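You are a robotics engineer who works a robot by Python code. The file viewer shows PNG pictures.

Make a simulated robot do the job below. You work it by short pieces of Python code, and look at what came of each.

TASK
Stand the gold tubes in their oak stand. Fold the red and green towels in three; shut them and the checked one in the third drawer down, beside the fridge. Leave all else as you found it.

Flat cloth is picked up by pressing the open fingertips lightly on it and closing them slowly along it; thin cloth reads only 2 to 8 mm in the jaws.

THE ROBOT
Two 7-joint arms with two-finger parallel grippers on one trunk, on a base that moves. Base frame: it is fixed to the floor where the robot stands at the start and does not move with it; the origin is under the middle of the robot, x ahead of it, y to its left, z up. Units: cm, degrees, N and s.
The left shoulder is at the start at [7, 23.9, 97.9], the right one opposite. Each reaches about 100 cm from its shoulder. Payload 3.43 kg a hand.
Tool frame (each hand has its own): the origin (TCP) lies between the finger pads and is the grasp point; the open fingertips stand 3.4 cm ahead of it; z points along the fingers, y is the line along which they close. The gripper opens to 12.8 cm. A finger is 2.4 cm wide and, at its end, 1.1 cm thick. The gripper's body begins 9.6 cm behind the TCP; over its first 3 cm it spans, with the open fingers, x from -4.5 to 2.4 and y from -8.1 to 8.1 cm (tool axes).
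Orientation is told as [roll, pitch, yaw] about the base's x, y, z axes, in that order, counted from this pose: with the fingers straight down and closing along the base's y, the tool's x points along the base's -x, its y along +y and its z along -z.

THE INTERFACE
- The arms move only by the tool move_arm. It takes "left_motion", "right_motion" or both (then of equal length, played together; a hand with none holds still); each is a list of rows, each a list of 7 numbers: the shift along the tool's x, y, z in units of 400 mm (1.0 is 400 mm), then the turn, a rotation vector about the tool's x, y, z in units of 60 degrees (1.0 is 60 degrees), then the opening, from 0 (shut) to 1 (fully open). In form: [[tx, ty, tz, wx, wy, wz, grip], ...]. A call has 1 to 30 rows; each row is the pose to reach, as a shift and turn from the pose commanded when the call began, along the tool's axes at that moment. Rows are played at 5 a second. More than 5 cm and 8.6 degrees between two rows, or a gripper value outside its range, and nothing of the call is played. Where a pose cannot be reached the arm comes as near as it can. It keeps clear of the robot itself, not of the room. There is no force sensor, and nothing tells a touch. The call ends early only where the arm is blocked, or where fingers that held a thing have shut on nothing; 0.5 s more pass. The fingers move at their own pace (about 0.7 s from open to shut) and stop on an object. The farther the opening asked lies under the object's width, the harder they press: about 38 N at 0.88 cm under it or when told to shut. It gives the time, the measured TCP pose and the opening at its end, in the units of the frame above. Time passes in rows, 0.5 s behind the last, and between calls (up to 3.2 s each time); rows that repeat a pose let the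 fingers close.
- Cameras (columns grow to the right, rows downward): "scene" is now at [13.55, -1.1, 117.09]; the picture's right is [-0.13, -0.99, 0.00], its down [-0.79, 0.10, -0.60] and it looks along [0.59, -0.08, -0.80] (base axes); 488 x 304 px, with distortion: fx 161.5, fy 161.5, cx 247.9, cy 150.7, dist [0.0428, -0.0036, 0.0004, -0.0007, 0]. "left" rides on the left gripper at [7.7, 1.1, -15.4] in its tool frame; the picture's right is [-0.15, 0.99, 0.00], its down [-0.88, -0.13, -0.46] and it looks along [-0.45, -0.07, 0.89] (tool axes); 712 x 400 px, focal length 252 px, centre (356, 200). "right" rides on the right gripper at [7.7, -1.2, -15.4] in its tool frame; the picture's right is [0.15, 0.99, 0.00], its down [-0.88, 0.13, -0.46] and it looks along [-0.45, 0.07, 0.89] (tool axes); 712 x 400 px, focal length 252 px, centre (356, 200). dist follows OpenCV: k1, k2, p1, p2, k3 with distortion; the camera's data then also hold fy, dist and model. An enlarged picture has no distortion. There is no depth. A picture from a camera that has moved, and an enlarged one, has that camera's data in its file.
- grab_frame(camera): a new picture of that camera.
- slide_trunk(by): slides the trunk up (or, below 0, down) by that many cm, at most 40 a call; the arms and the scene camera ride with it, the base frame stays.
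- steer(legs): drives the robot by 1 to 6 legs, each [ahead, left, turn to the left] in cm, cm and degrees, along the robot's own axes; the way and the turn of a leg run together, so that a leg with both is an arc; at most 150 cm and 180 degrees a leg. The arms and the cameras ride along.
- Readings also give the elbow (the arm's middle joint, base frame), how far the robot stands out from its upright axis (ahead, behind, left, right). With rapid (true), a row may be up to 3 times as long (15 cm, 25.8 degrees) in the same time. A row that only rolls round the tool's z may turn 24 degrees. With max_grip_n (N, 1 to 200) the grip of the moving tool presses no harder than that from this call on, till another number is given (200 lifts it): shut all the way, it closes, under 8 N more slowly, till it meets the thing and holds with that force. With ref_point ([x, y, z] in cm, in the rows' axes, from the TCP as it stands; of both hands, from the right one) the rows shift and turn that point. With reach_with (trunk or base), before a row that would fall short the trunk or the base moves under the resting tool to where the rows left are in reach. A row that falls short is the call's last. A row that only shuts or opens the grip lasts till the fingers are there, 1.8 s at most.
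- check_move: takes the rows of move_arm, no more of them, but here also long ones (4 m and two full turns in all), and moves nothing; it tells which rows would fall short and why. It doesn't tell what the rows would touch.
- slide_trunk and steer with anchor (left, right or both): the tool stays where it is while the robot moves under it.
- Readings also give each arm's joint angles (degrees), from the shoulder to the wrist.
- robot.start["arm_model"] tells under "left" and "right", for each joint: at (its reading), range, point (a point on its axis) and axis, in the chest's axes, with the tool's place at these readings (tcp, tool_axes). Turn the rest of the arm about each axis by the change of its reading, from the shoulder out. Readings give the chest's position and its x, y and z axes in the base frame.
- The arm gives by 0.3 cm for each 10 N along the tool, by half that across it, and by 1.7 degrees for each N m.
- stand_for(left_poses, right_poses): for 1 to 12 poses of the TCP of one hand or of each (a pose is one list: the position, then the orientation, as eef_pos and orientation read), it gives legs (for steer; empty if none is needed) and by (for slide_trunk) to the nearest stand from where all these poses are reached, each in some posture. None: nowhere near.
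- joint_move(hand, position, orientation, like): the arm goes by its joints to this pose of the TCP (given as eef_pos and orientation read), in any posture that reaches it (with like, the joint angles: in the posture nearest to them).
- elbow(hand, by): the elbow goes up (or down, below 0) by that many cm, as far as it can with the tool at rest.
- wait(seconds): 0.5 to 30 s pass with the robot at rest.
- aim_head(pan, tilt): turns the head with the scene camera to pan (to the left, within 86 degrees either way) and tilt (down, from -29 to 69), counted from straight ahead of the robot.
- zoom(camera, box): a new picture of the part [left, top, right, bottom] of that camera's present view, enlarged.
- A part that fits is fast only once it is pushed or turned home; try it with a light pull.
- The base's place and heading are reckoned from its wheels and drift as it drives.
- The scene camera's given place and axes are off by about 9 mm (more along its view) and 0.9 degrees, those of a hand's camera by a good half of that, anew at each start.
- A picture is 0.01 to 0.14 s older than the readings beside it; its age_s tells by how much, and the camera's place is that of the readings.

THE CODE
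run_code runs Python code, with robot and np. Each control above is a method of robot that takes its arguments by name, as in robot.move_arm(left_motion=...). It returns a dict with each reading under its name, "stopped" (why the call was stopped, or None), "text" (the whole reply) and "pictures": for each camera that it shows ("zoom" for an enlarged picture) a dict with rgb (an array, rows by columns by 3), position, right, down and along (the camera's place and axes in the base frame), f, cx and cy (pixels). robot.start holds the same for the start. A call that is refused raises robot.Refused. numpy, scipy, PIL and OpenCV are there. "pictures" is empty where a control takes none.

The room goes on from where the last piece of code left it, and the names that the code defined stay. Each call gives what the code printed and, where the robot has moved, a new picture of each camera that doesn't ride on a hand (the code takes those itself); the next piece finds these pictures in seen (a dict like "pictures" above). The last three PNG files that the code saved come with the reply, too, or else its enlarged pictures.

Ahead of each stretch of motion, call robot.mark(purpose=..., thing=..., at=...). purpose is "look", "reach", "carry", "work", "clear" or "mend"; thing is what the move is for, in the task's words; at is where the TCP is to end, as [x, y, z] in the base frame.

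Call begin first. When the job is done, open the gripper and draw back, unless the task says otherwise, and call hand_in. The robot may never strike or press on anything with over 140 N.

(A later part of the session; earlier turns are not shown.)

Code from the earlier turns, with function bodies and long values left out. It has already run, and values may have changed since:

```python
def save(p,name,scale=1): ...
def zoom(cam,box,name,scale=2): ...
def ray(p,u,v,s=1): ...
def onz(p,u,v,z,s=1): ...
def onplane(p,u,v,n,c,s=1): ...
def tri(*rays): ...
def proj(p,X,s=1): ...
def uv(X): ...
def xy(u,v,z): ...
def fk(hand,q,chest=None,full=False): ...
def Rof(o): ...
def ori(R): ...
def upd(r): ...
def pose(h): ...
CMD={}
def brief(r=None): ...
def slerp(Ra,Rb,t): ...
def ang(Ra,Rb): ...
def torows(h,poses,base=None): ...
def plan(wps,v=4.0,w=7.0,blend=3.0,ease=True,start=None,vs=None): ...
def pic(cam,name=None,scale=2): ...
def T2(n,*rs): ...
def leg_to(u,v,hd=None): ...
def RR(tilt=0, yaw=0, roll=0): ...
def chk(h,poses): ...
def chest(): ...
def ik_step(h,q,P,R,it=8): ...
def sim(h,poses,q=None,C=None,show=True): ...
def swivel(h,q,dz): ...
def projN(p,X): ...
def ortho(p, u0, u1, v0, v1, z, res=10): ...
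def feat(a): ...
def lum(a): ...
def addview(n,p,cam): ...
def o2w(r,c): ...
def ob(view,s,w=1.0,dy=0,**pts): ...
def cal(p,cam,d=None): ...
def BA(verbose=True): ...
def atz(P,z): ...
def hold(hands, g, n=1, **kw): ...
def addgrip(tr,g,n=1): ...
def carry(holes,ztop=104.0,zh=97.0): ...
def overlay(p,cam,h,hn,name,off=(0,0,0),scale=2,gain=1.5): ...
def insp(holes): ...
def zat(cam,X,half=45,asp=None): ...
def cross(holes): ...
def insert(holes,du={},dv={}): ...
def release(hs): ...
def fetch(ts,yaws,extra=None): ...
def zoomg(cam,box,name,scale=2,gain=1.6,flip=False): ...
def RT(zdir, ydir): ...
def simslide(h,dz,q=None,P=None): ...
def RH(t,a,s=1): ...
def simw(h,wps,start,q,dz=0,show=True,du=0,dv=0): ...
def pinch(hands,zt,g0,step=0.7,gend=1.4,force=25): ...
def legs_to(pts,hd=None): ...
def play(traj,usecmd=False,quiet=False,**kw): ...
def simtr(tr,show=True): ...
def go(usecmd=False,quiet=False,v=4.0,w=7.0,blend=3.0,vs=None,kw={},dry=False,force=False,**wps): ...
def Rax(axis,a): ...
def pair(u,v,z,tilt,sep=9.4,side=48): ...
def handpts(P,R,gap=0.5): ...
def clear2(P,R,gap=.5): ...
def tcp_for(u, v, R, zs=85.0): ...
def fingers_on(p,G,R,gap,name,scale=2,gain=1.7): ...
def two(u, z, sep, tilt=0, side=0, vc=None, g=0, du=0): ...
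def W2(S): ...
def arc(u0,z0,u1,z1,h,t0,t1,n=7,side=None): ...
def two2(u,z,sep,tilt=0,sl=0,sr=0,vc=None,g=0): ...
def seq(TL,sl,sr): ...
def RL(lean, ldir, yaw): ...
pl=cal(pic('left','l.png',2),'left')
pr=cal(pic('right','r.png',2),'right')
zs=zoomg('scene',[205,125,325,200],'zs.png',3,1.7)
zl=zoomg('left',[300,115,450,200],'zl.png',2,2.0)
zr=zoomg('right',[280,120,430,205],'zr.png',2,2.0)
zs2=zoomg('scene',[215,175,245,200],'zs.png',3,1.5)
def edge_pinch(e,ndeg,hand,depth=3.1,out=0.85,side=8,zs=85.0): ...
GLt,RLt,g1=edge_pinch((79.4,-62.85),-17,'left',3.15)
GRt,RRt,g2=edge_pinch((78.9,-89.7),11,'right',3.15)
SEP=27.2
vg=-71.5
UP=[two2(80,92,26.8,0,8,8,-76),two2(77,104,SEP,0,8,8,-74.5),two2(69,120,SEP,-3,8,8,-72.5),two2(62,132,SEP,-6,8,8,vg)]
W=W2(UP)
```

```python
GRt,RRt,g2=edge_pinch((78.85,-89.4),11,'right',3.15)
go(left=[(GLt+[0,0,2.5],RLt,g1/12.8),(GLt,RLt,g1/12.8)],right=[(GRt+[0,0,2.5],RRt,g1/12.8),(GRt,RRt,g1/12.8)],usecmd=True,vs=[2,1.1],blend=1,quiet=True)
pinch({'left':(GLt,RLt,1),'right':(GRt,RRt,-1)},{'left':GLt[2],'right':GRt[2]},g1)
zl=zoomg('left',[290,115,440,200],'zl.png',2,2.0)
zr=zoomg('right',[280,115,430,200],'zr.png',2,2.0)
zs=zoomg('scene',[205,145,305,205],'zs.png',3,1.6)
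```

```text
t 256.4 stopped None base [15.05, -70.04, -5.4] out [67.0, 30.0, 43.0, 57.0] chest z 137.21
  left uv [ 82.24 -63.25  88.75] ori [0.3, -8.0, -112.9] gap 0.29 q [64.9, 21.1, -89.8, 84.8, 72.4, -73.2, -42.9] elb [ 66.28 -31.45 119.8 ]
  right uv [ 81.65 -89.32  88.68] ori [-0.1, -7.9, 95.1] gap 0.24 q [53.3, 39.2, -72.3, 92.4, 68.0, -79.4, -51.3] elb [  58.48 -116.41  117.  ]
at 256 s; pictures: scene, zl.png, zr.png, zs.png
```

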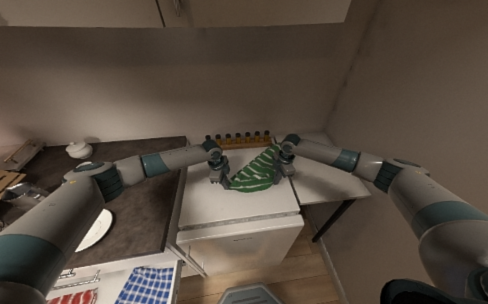

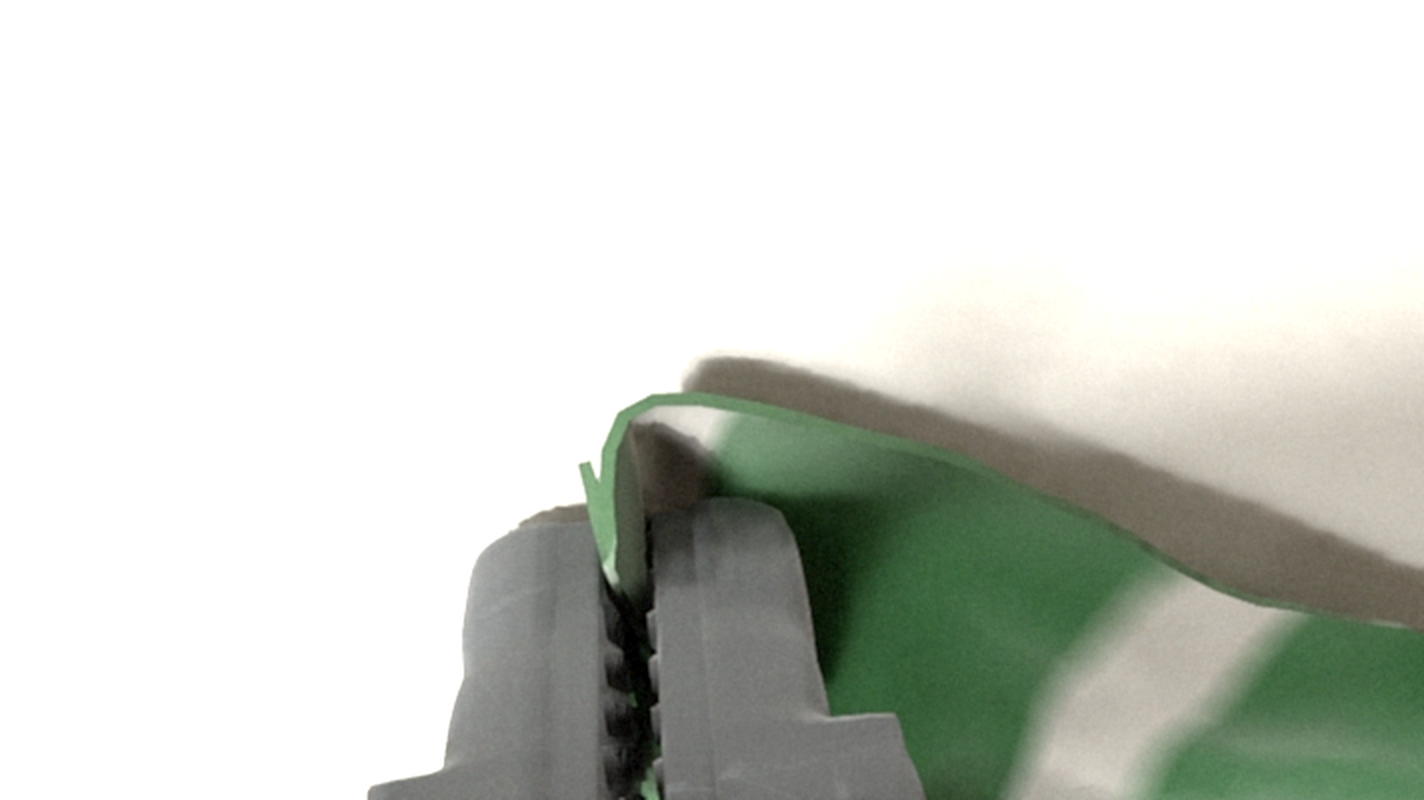

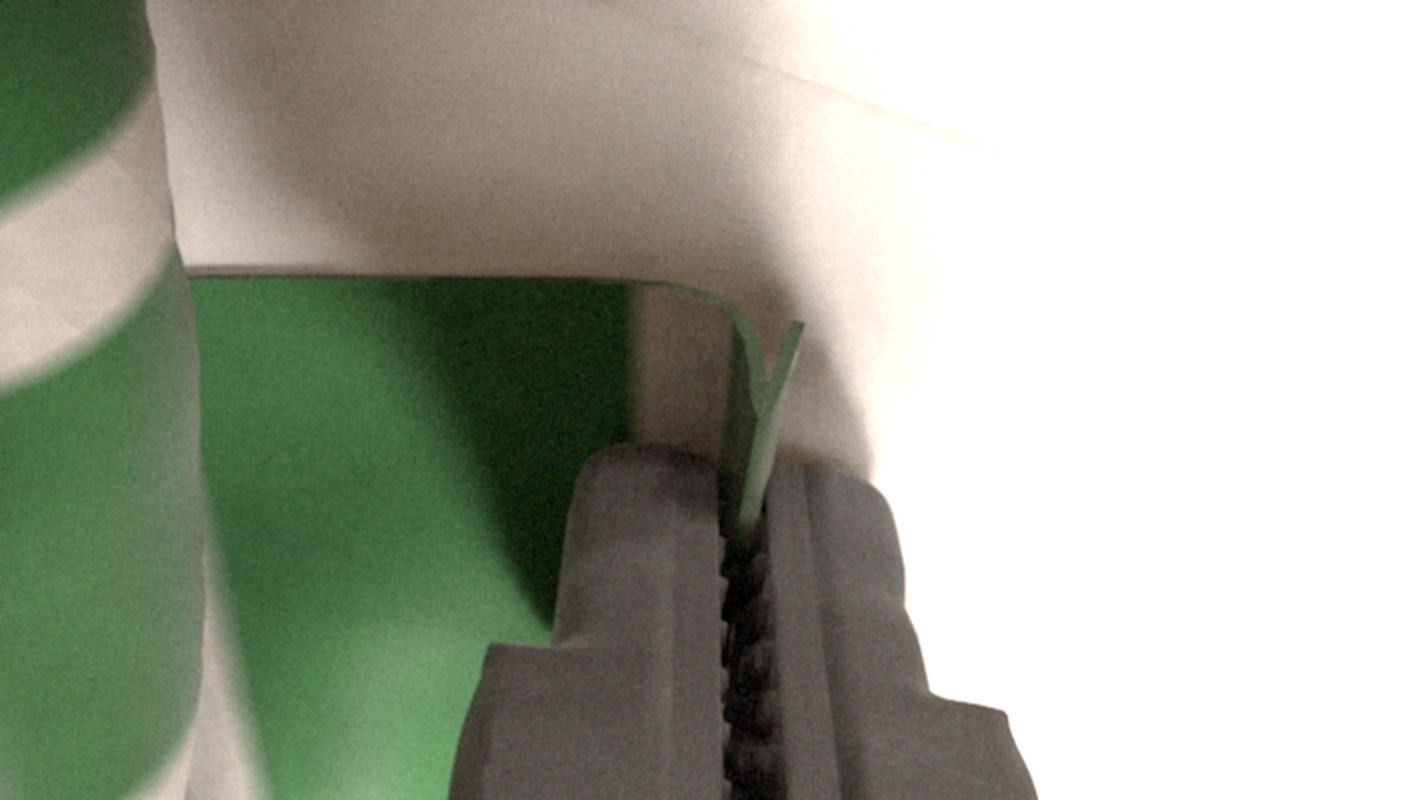

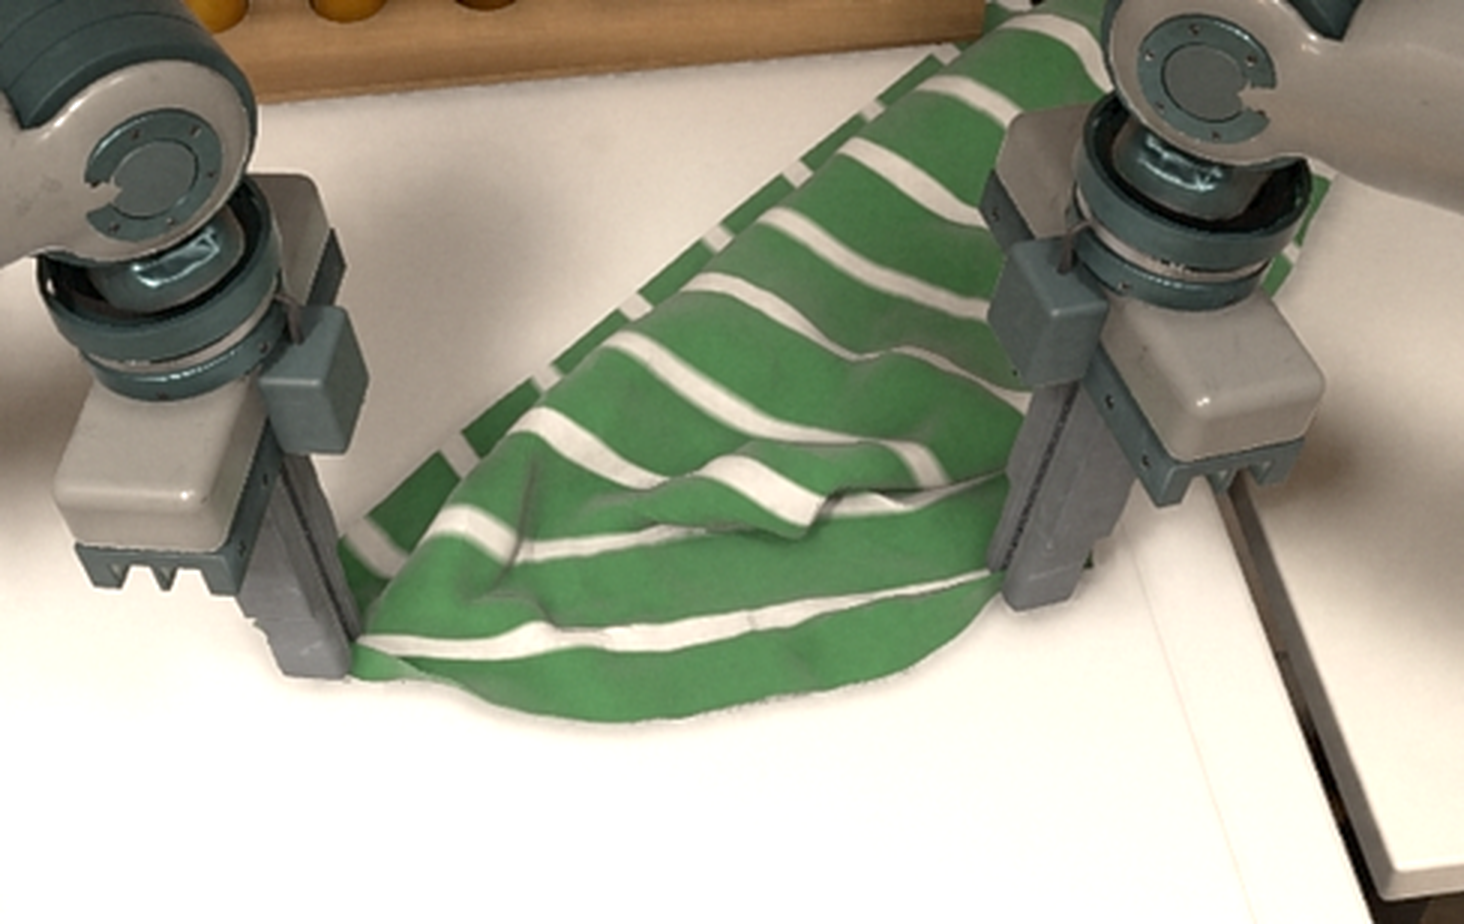

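```python
SEP=26.6
robot.mark(purpose='work',thing='lift the green towel to hang out its creases',at=[float(x) for x in two2(57,132,SEP,-4,8,8,vg)[1][0]])
UP=[two2(81,92,25.8,0,8,8,-76),two2(77,104,26.3,0,8,8,-74.5),two2(69,120,SEP,-2,9,9,-72.5),two2(61,132.5,SEP,-3,10,10,vg)]
go(**W2(UP),usecmd=True,vs=[2.5,4,4,3.5])
upd(robot.steer(legs=[leg_to(17.4,-68.1)])); CMD.clear(); brief()
ps=cal(pic('scene','s.png',3),'scene'); pl=cal(pic('left','l.png',2),'left'); pr=cal(pic('right','r.png',2),'right')
```

```text
t 261.0 stopped None base [15.05, -70.04, -5.4] out [51.0, 30.0, 53.0, 61.0] chest z 137.15
  left uv [ 61.05 -57.76 135.79] ori [-3.1, -10.1, -95.3] gap 0.24 q [102.2, 33.9, -62.7, 127.7, 121.1, -98.8, 11.8] elb [ 65.04 -22.33 146.5 ]
  right uv [ 60.99 -85.39 135.81] ori [2.9, -9.8, 83.4] gap 0.24 q [102.3, 45.5, -61.8, 130.2, 124.3, -101.0, 4.5] elb [  60.69 -120.3   145.6 ]
t 262.9 stopped None base [10.54, -69.42, -6.2] out [52.0, 30.0, 54.0, 61.0] chest z 137.14
  left uv [ 56.66 -57.92 135.71] ori [-3.3, -10.1, -95.7] gap 0.24 q [102.0, 33.9, -62.7, 127.5, 121.0, -98.9, 11.5] elb [ 60.54 -22.6  146.4 ]
  right uv [ 56.36 -85.56 135.71] ori [3.1, -9.8, 82.9] gap 0.24 q [102.2, 45.4, -61.9, 130.0, 124.2, -101.0, 4.4] elb [  55.57 -120.43  145.5 ]
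at 264 s; pictures: scene, s.png, l.png, r.png
```

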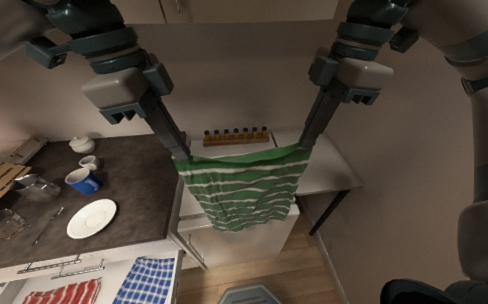

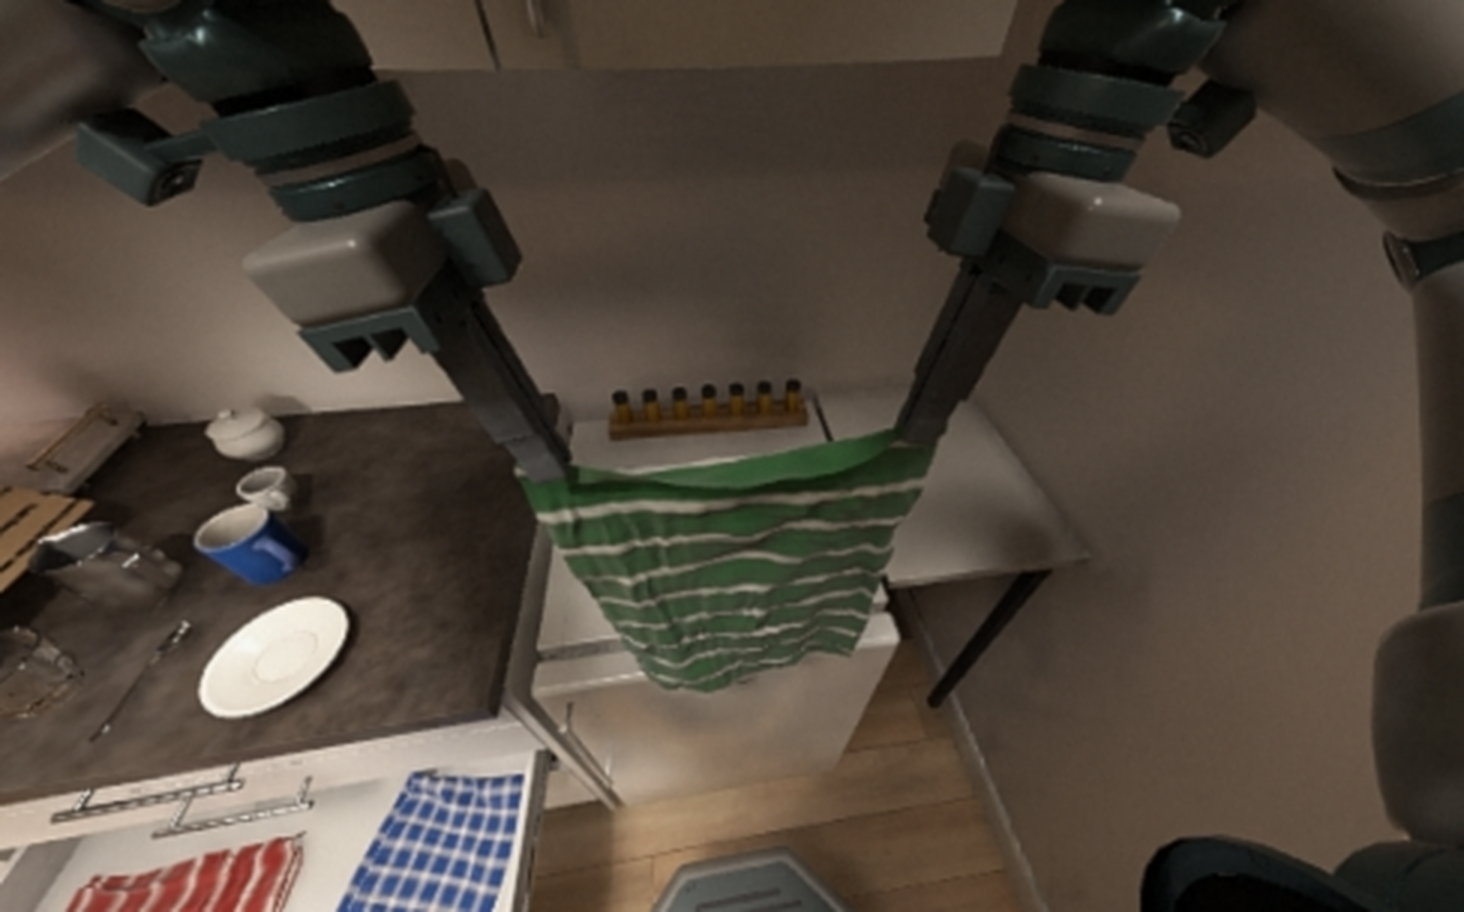

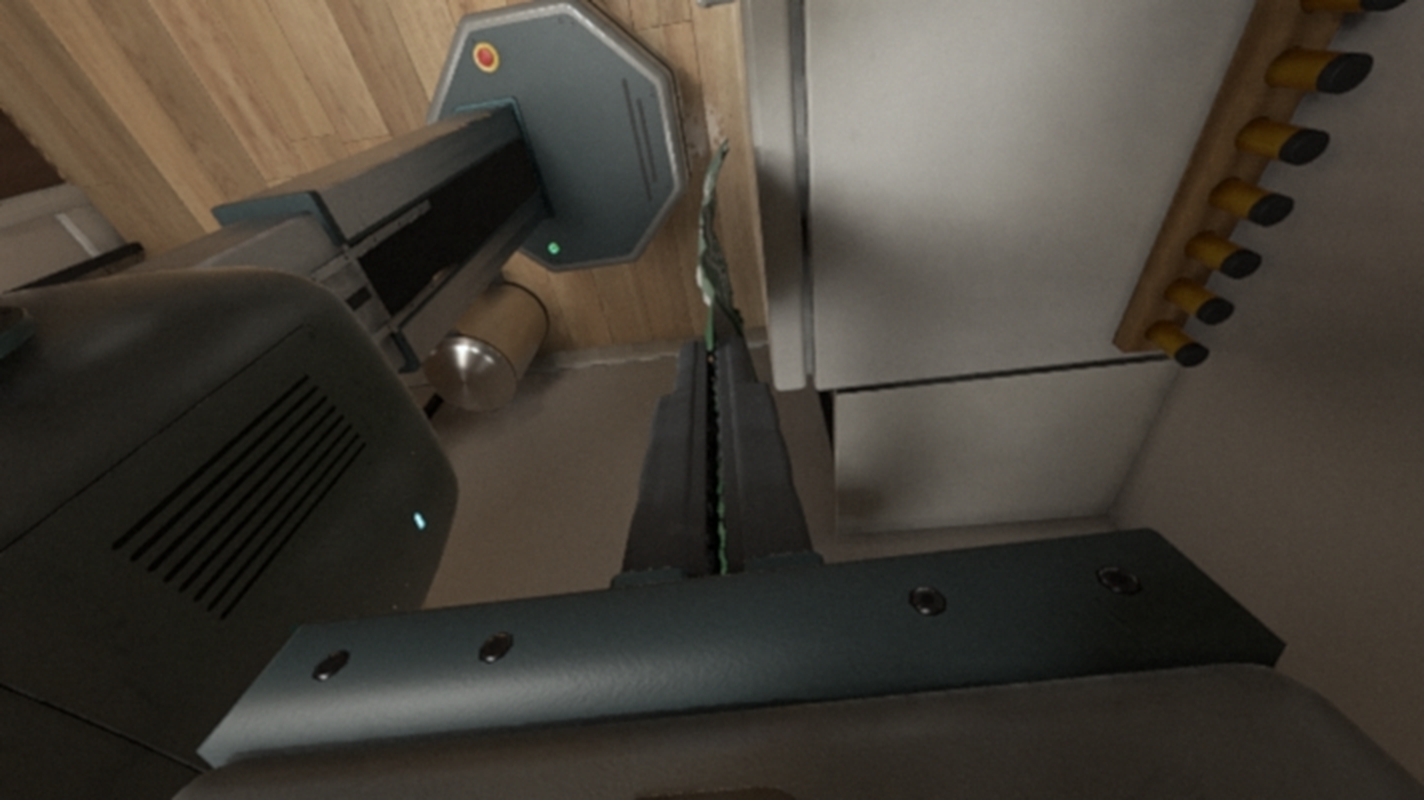

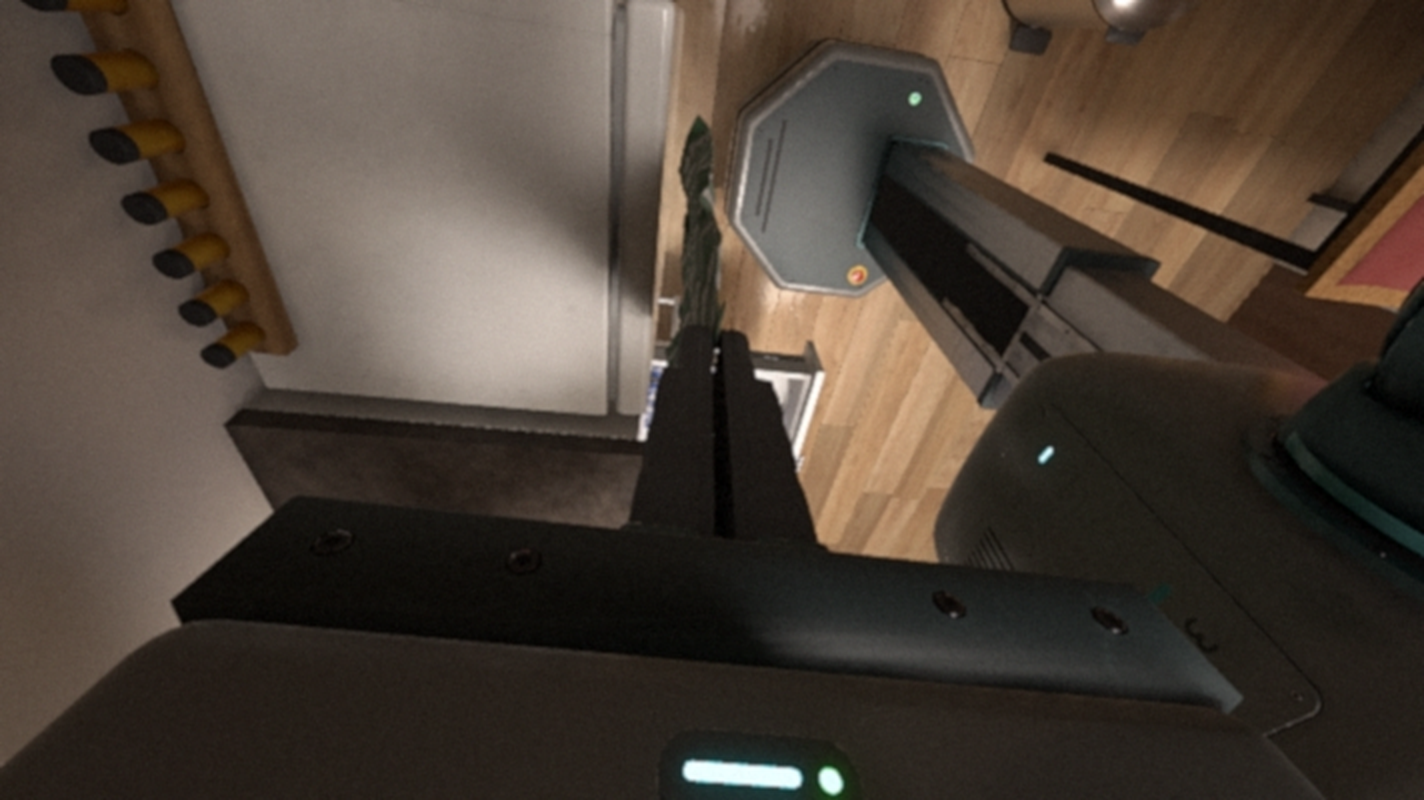

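```python
zs=zoomg('scene',[160,130,325,240],'zs.png',3,1.8)
T2('BL',ray(pl,727,140,2),ray(ps,667,688,3)); T2('BR',ray(pr,698,117,2),ray(ps,852,655,3))
for h in('left','right'):
    P,R=pose(h); print(h,uv(P+R[:,2]*3.4).round(2))
print('door front',[uv(onz(pl,*p,83.3,2)).round(1) for p in[(752,150),(770,330)]],[uv(onz(pr,*p,83.3,2)).round(1) for p in[(665,120),(648,350)]])
```

```text
BL uv [ 57.56 -60.29  83.56] [1.12, 1.12]
BR uv [ 56.52 -87.23  90.1 ] [0.1, 0.1]
left [ 56.47 -58.52 132.37]
right [ 56.19 -84.98 132.36]
door front [array([ 59.7, -60.9,  83.3]), array([ 59.9, -85.7,  83.3])] [array([ 60.1, -85.6,  83.3]), array([ 60.3, -54.1,  83.3])]
at 266 s; pictures: zs.png
```

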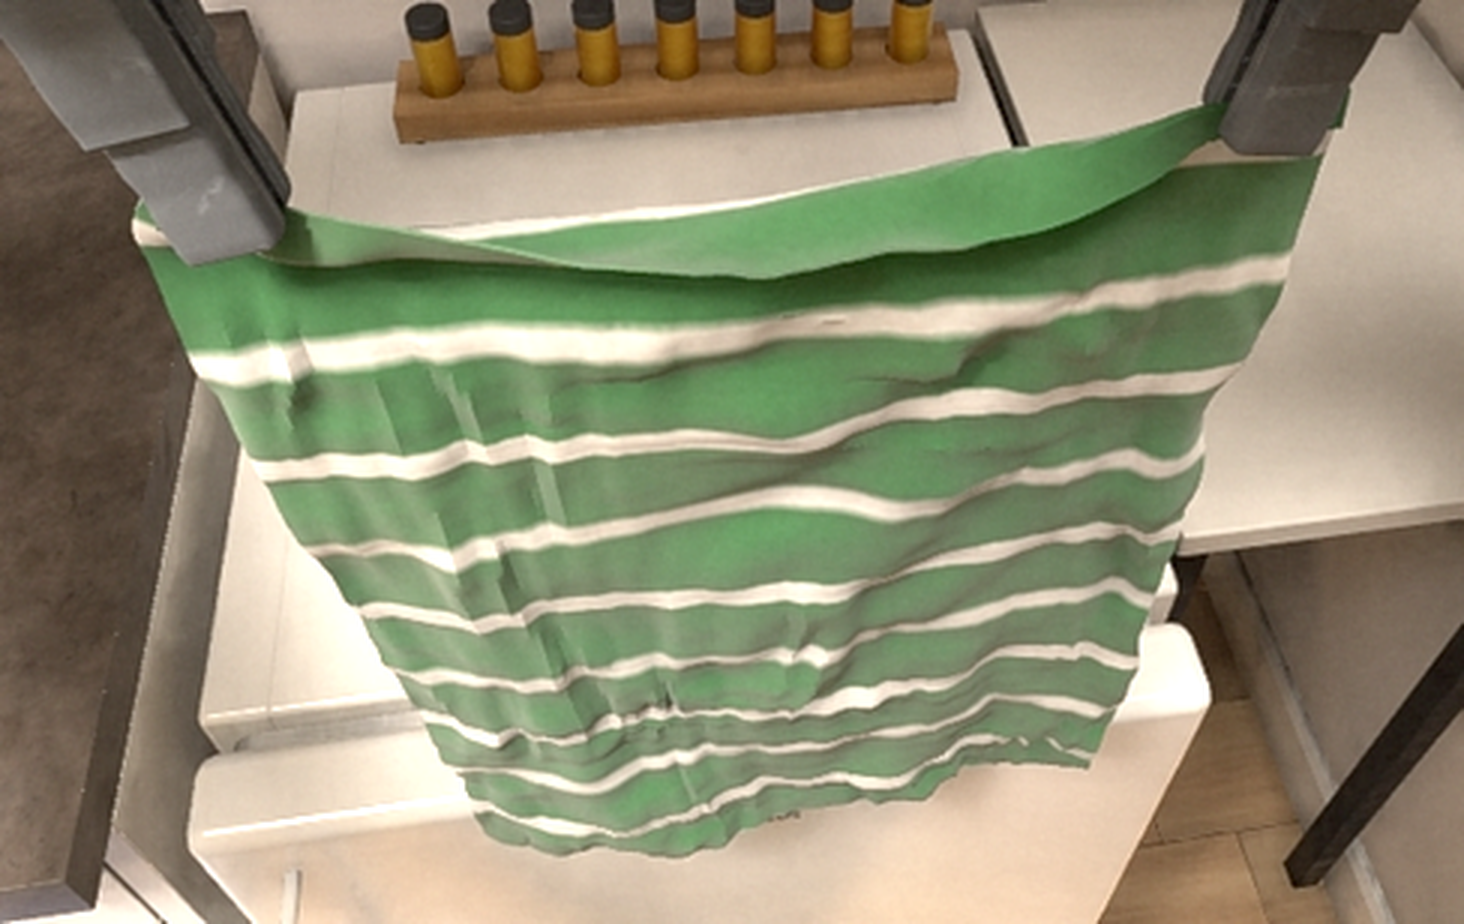

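```python
SEP=27.3; vg=-71.6
S=[two2(56,120,SEP,-3,10,10,vg),two2(57,108,SEP,-1,11,11,vg),two2(67,99,SEP,8,12,12,vg),two2(80,93,SEP,16,12,12,vg),two2(98,88.5,SEP,25,12,12,vg)]
robot.mark(purpose='work',thing='spread the green towel on the fridge top',at=[float(x) for x in S[-1][1][0]])
go(**W2(S),vs=[4,4,3.5,3,3],dry=True)
go(**W2(S),vs=[4,4,3.5,3,3])
ps=cal(pic('scene','s.png',3),'scene')
zs=zoomg('scene',[185,130,305,240],'zs.png',3,1.6)
```

```text
sim left min [ 65.  22. -85.  68.  56. -98. -41.] max [100.  40. -64. 139. 119. -53.  12.] elb min [ 57. -31. 120.] max [ 62. -19. 145.] err 0.0 
sim right min [  63.   29.  -81.   69.   59. -100.  -49.] max [100.  51. -63. 141. 122. -52.   4.] elb min [  52. -124.  120.] max [  60. -110.  144.] err 0.0 
t 270.7 stopped None base [10.56, -69.42, -6.2] out [82.0, 30.0, 46.0, 50.0] chest z 137.06
  left uv [ 96.56 -57.25  91.72] ori [25.5, -10.9, -100.9] gap 0.24 q [65.5, 23.1, -83.8, 69.7, 58.0, -53.3, -40.2] elb [ 61.74 -30.31 120.6 ]
  right uv [ 96.45 -85.92  91.67] ori [-25.3, -10.8, 89.2] gap 0.24 q [63.7, 29.5, -80.3, 71.2, 60.7, -52.8, -47.4] elb [  59.55 -110.26  120.4 ]
at 271 s; pictures: scene, s.png, zs.png
```

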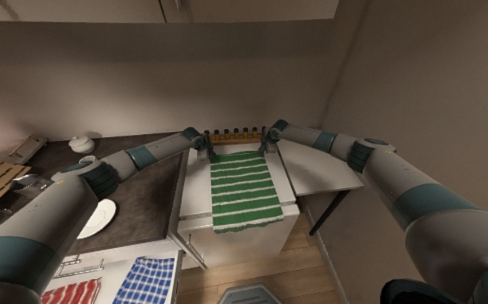

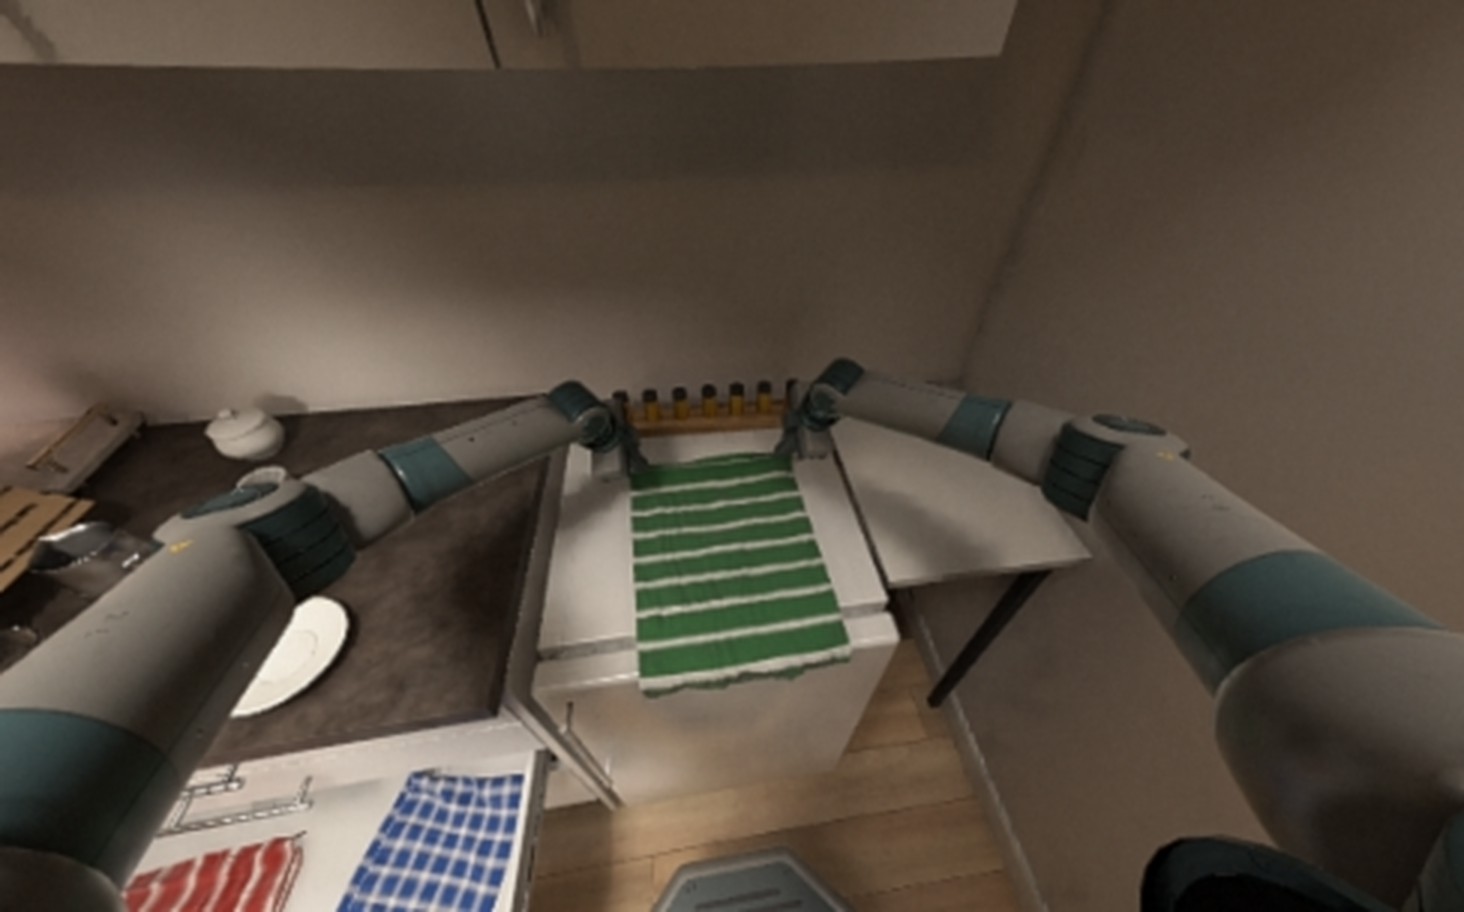

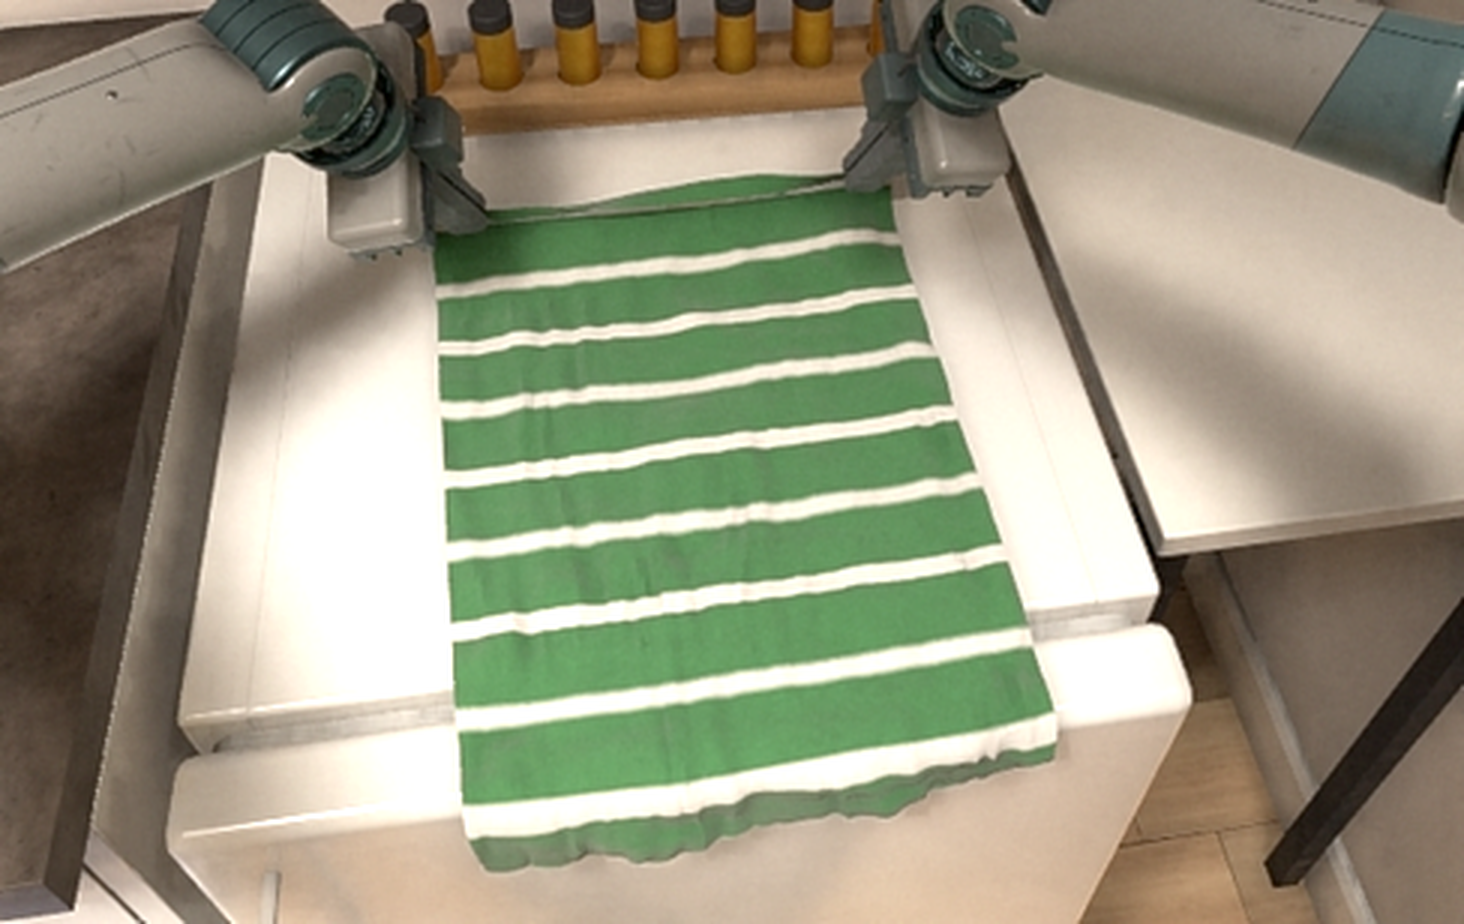

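```python
Lp_=[(437,292),(439,349),(441,411),(445,479),(448,552),(452,632),(456,720),(465,820),(488,870)]
Rp_=[(900,240),(917,291),(935,350),(956,413),(978,482),(1004,555),(1030,637),(1056,728),(1055,760)]
for i,(a,b) in enumerate(zip(Lp_,Rp_)):
    z=[85.6,85.2,85.2,85.2,85.2,85.2,85.0,84,82][i]
    print(i+2,uv(onz(zs,*a,z,3)).round(1),uv(onz(zs,*b,z,3)).round(1))
zs2=zoomg('scene',[207,205,290,238],'zs.png',3,1.6)
```

```text
2 [ 94.  -55.4  85.6] [ 94.1 -87.7  85.6]
3 [ 89.4 -55.6  85.2] [ 89.7 -87.9  85.2]
4 [ 84.4 -55.8  85.2] [ 84.6 -88.   85.2]
5 [ 79.3 -56.2  85.2] [ 79.6 -88.1  85.2]
6 [ 74.3 -56.4  85.2] [ 74.5 -88.2  85.2]
7 [ 69.3 -56.7  85.2] [ 69.5 -88.5  85.2]
8 [ 64.3 -57.   85. ] [ 64.5 -88.6  85. ]
9 [ 59.4 -57.3  84. ] [ 59.7 -88.8  84. ]
10 [ 57.5 -58.2  82. ] [ 58.8 -88.8  82. ]
at 273 s; pictures: zs.png
```

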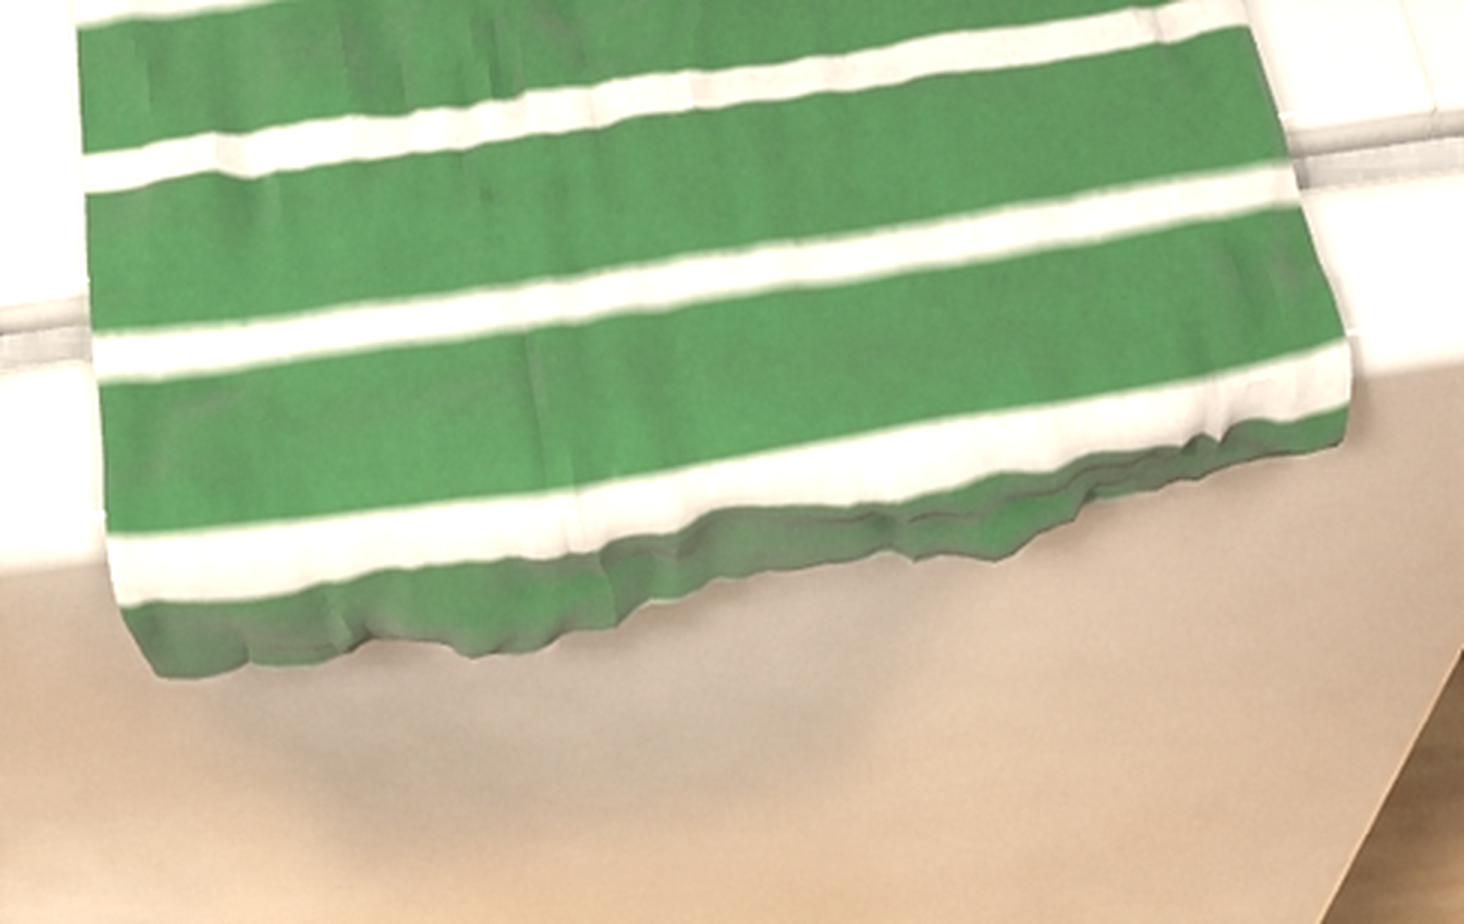

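```python
S=[two2(99.4,88.2,SEP,25,12,12,vg)]
go(**W2(S),v=1.0,usecmd=True,quiet=True)
S=[]
for a in np.linspace(0,np.pi,8)[1:]:
    s=0.7*(1-np.cos(a))/2+0.3*a/np.pi
    S.append(two2(99.4+(76.7-99.4)*s,88.2+(87.3-88.2)*s+8*np.sin(a),SEP,25+20*s,12,12,vg-0.7*s))
robot.mark(purpose='work',thing='fold the green towel in three (first third)',at=[float(x) for x in S[-1][1][0]])
go(**W2(S),v=2.6,usecmd=True,dry=True)
go(**W2(S),v=2.6,usecmd=True)
pl=cal(pic('left','l.png',2),'left'); pr=cal(pic('right','r.png',2),'right')
zs=zoomg('scene',[190,150,300,240],'zs.png',3,1.5)
```

```text
sim left min [ 46.  22. -89.  67.   2. -69. -42.] max [ 67.  38. -83. 118.  59. -53.  -1.] elb min [ 51. -31. 112.] max [ 62. -20. 122.] err 0.0 
sim right min [ 41.  29. -82.  69.   3. -61. -49.] max [ 65.  49. -80. 120.  62. -52.  -7.] elb min [  45. -122.  114.] max [  60. -110.  122.] err 0.0 
t 277.7 stopped None base [10.56, -69.42, -6.2] out [60.0, 30.0, 54.0, 61.0] chest z 137.11
  left uv [ 74.33 -57.95  89.76] ori [45.8, -8.3, -104.4] gap 0.24 q [46.2, 37.6, -89.1, 117.1, 1.6, -67.7, -1.0] elb [ 50.58 -20.51 112.3 ]
  right uv [ 74.32 -86.61  89.83] ori [-45.8, -8.5, 92.6] gap 0.24 q [39.6, 48.3, -80.3, 118.8, 3.3, -58.4, -7.7] elb [  44.55 -121.77  113.7 ]
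at 278 s; pictures: scene, l.png, r.png, zs.png
```

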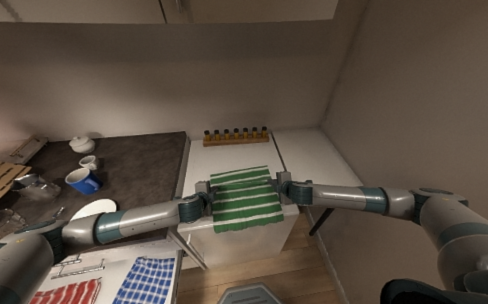

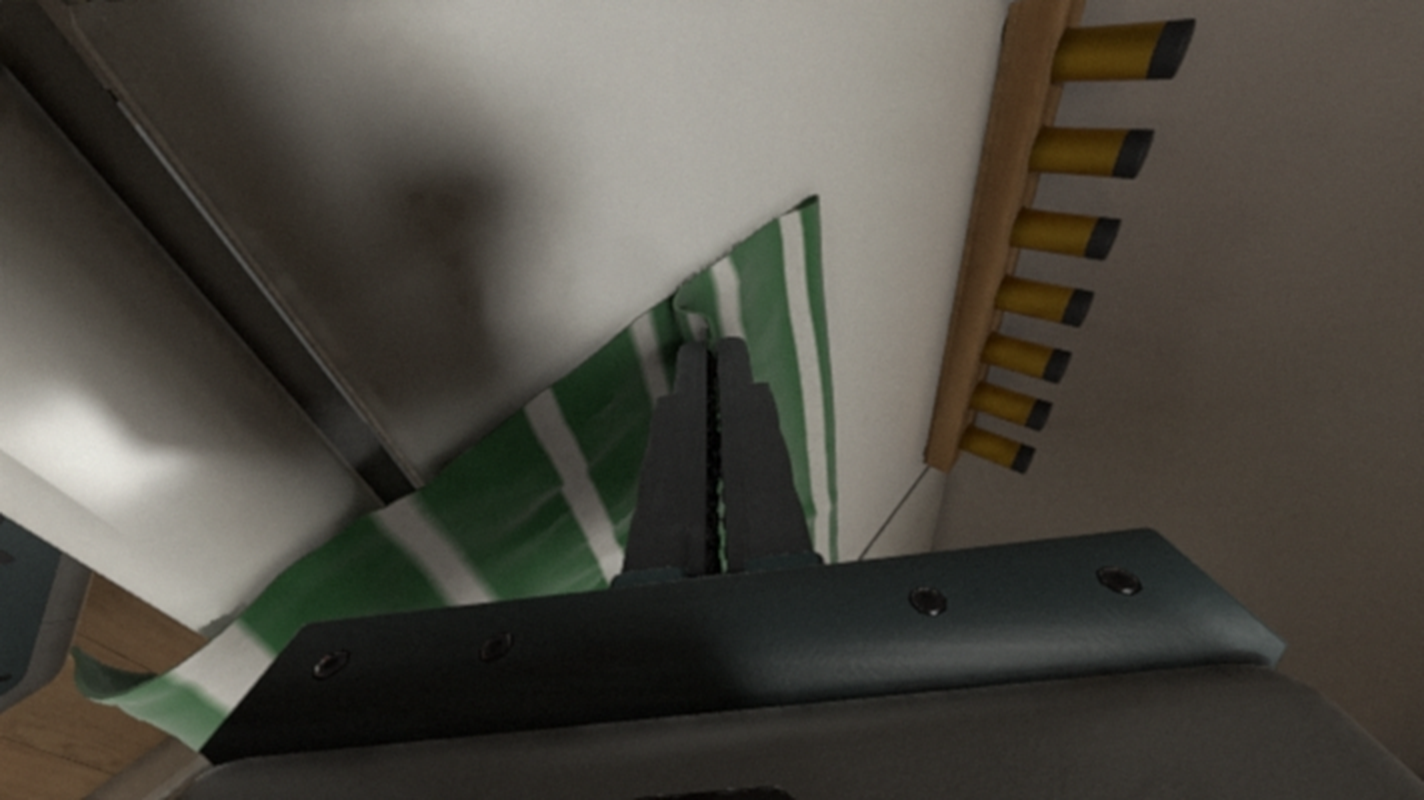

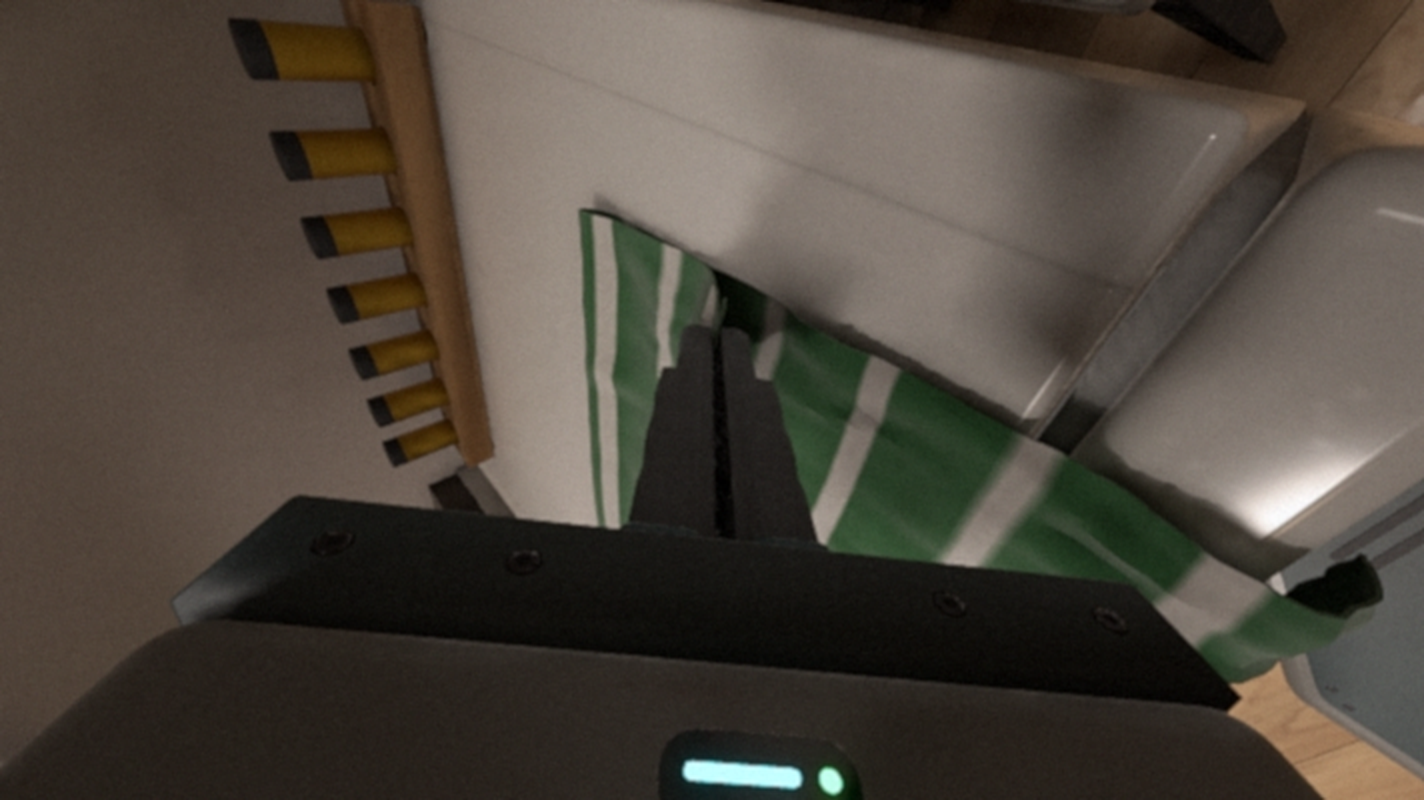

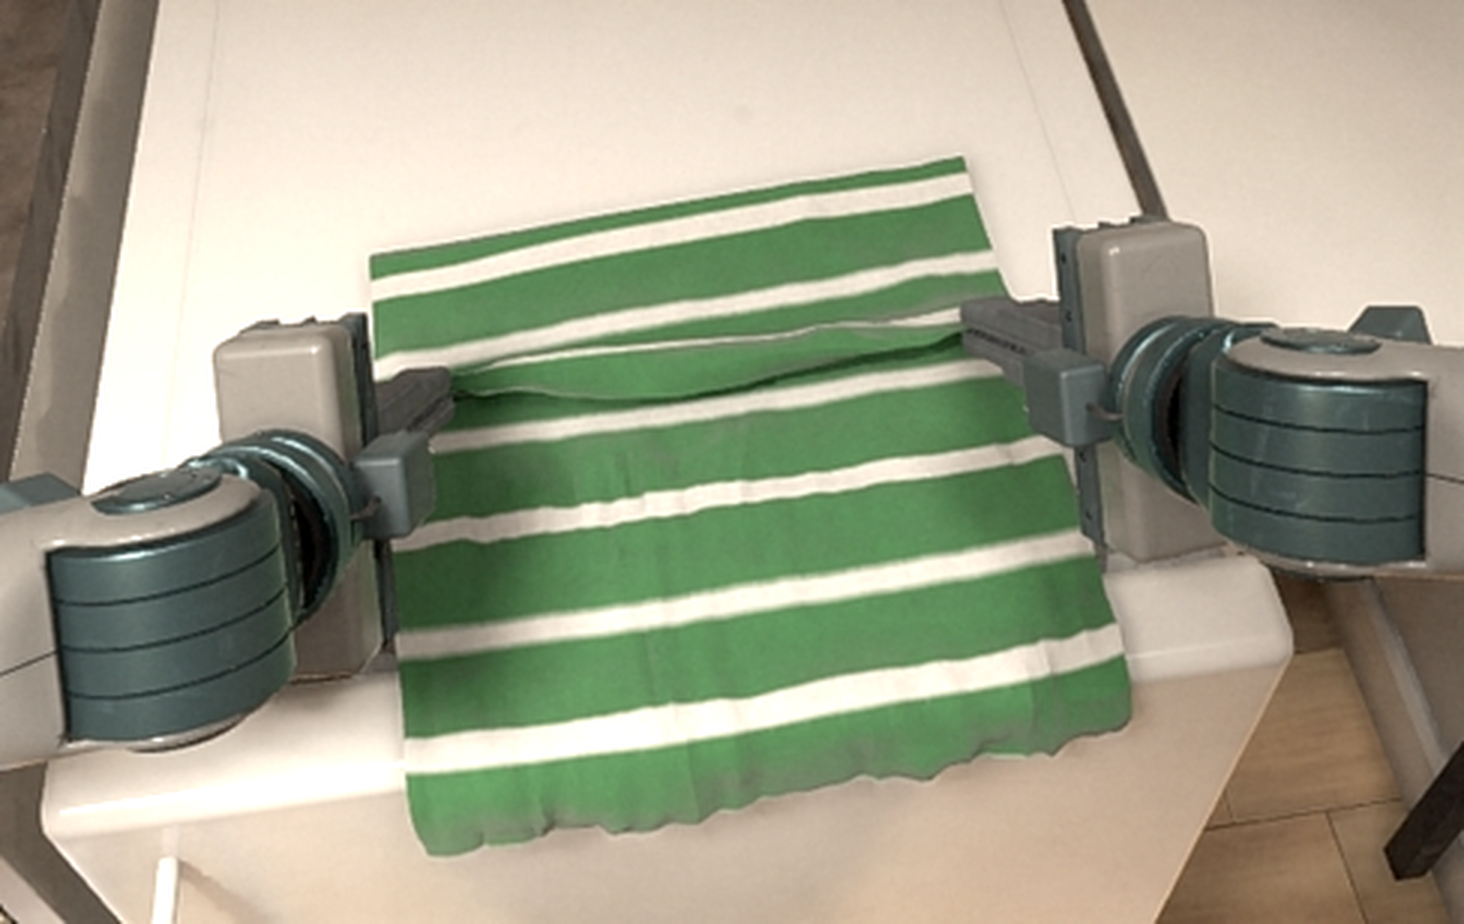

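```python
T2('crease L',ray(pl,818,195,2),ray(zs,370,256,3)); T2('crease R',ray(pr,580,210,2),ray(zs,964,156,3))
T2('st9 L near',ray(pl,168,674,2),ray(zs,408,776,3)); T2('st9 R near',ray(pr,1262,583,2),ray(zs,1124,655,3))
T2('hem L',ray(pl,78,695,2),ray(zs,428,855,3)); T2('hem R',ray(pr,1380,600,2),ray(zs,1130,722,3))
zl=zoomg('left',[0,280,140,390],'zl.png',2,2.2)
zr=zoomg('right',[572,250,712,360],'zr.png',2,2.4)
zl2=zoomg('left',[300,80,440,190],'zl2.png',2,2.0)
```

```text
crease L uv [ 86.86 -55.43  85.46] [0.03, 0.03]
crease R uv [ 88.03 -87.67  86.46] [0.15, 0.15]
st9 L near uv [ 59.53 -57.58  85.54] [0.07, 0.07]
st9 R near uv [ 60.32 -88.51  85.66] [0.08, 0.08]
hem L uv [ 57.24 -58.18  83.2 ] [0.11, 0.11]
hem R uv [ 58.19 -88.47  83.64] [0.05, 0.05]
at 278 s; pictures: zl.png, zr.png, zl2.png
```

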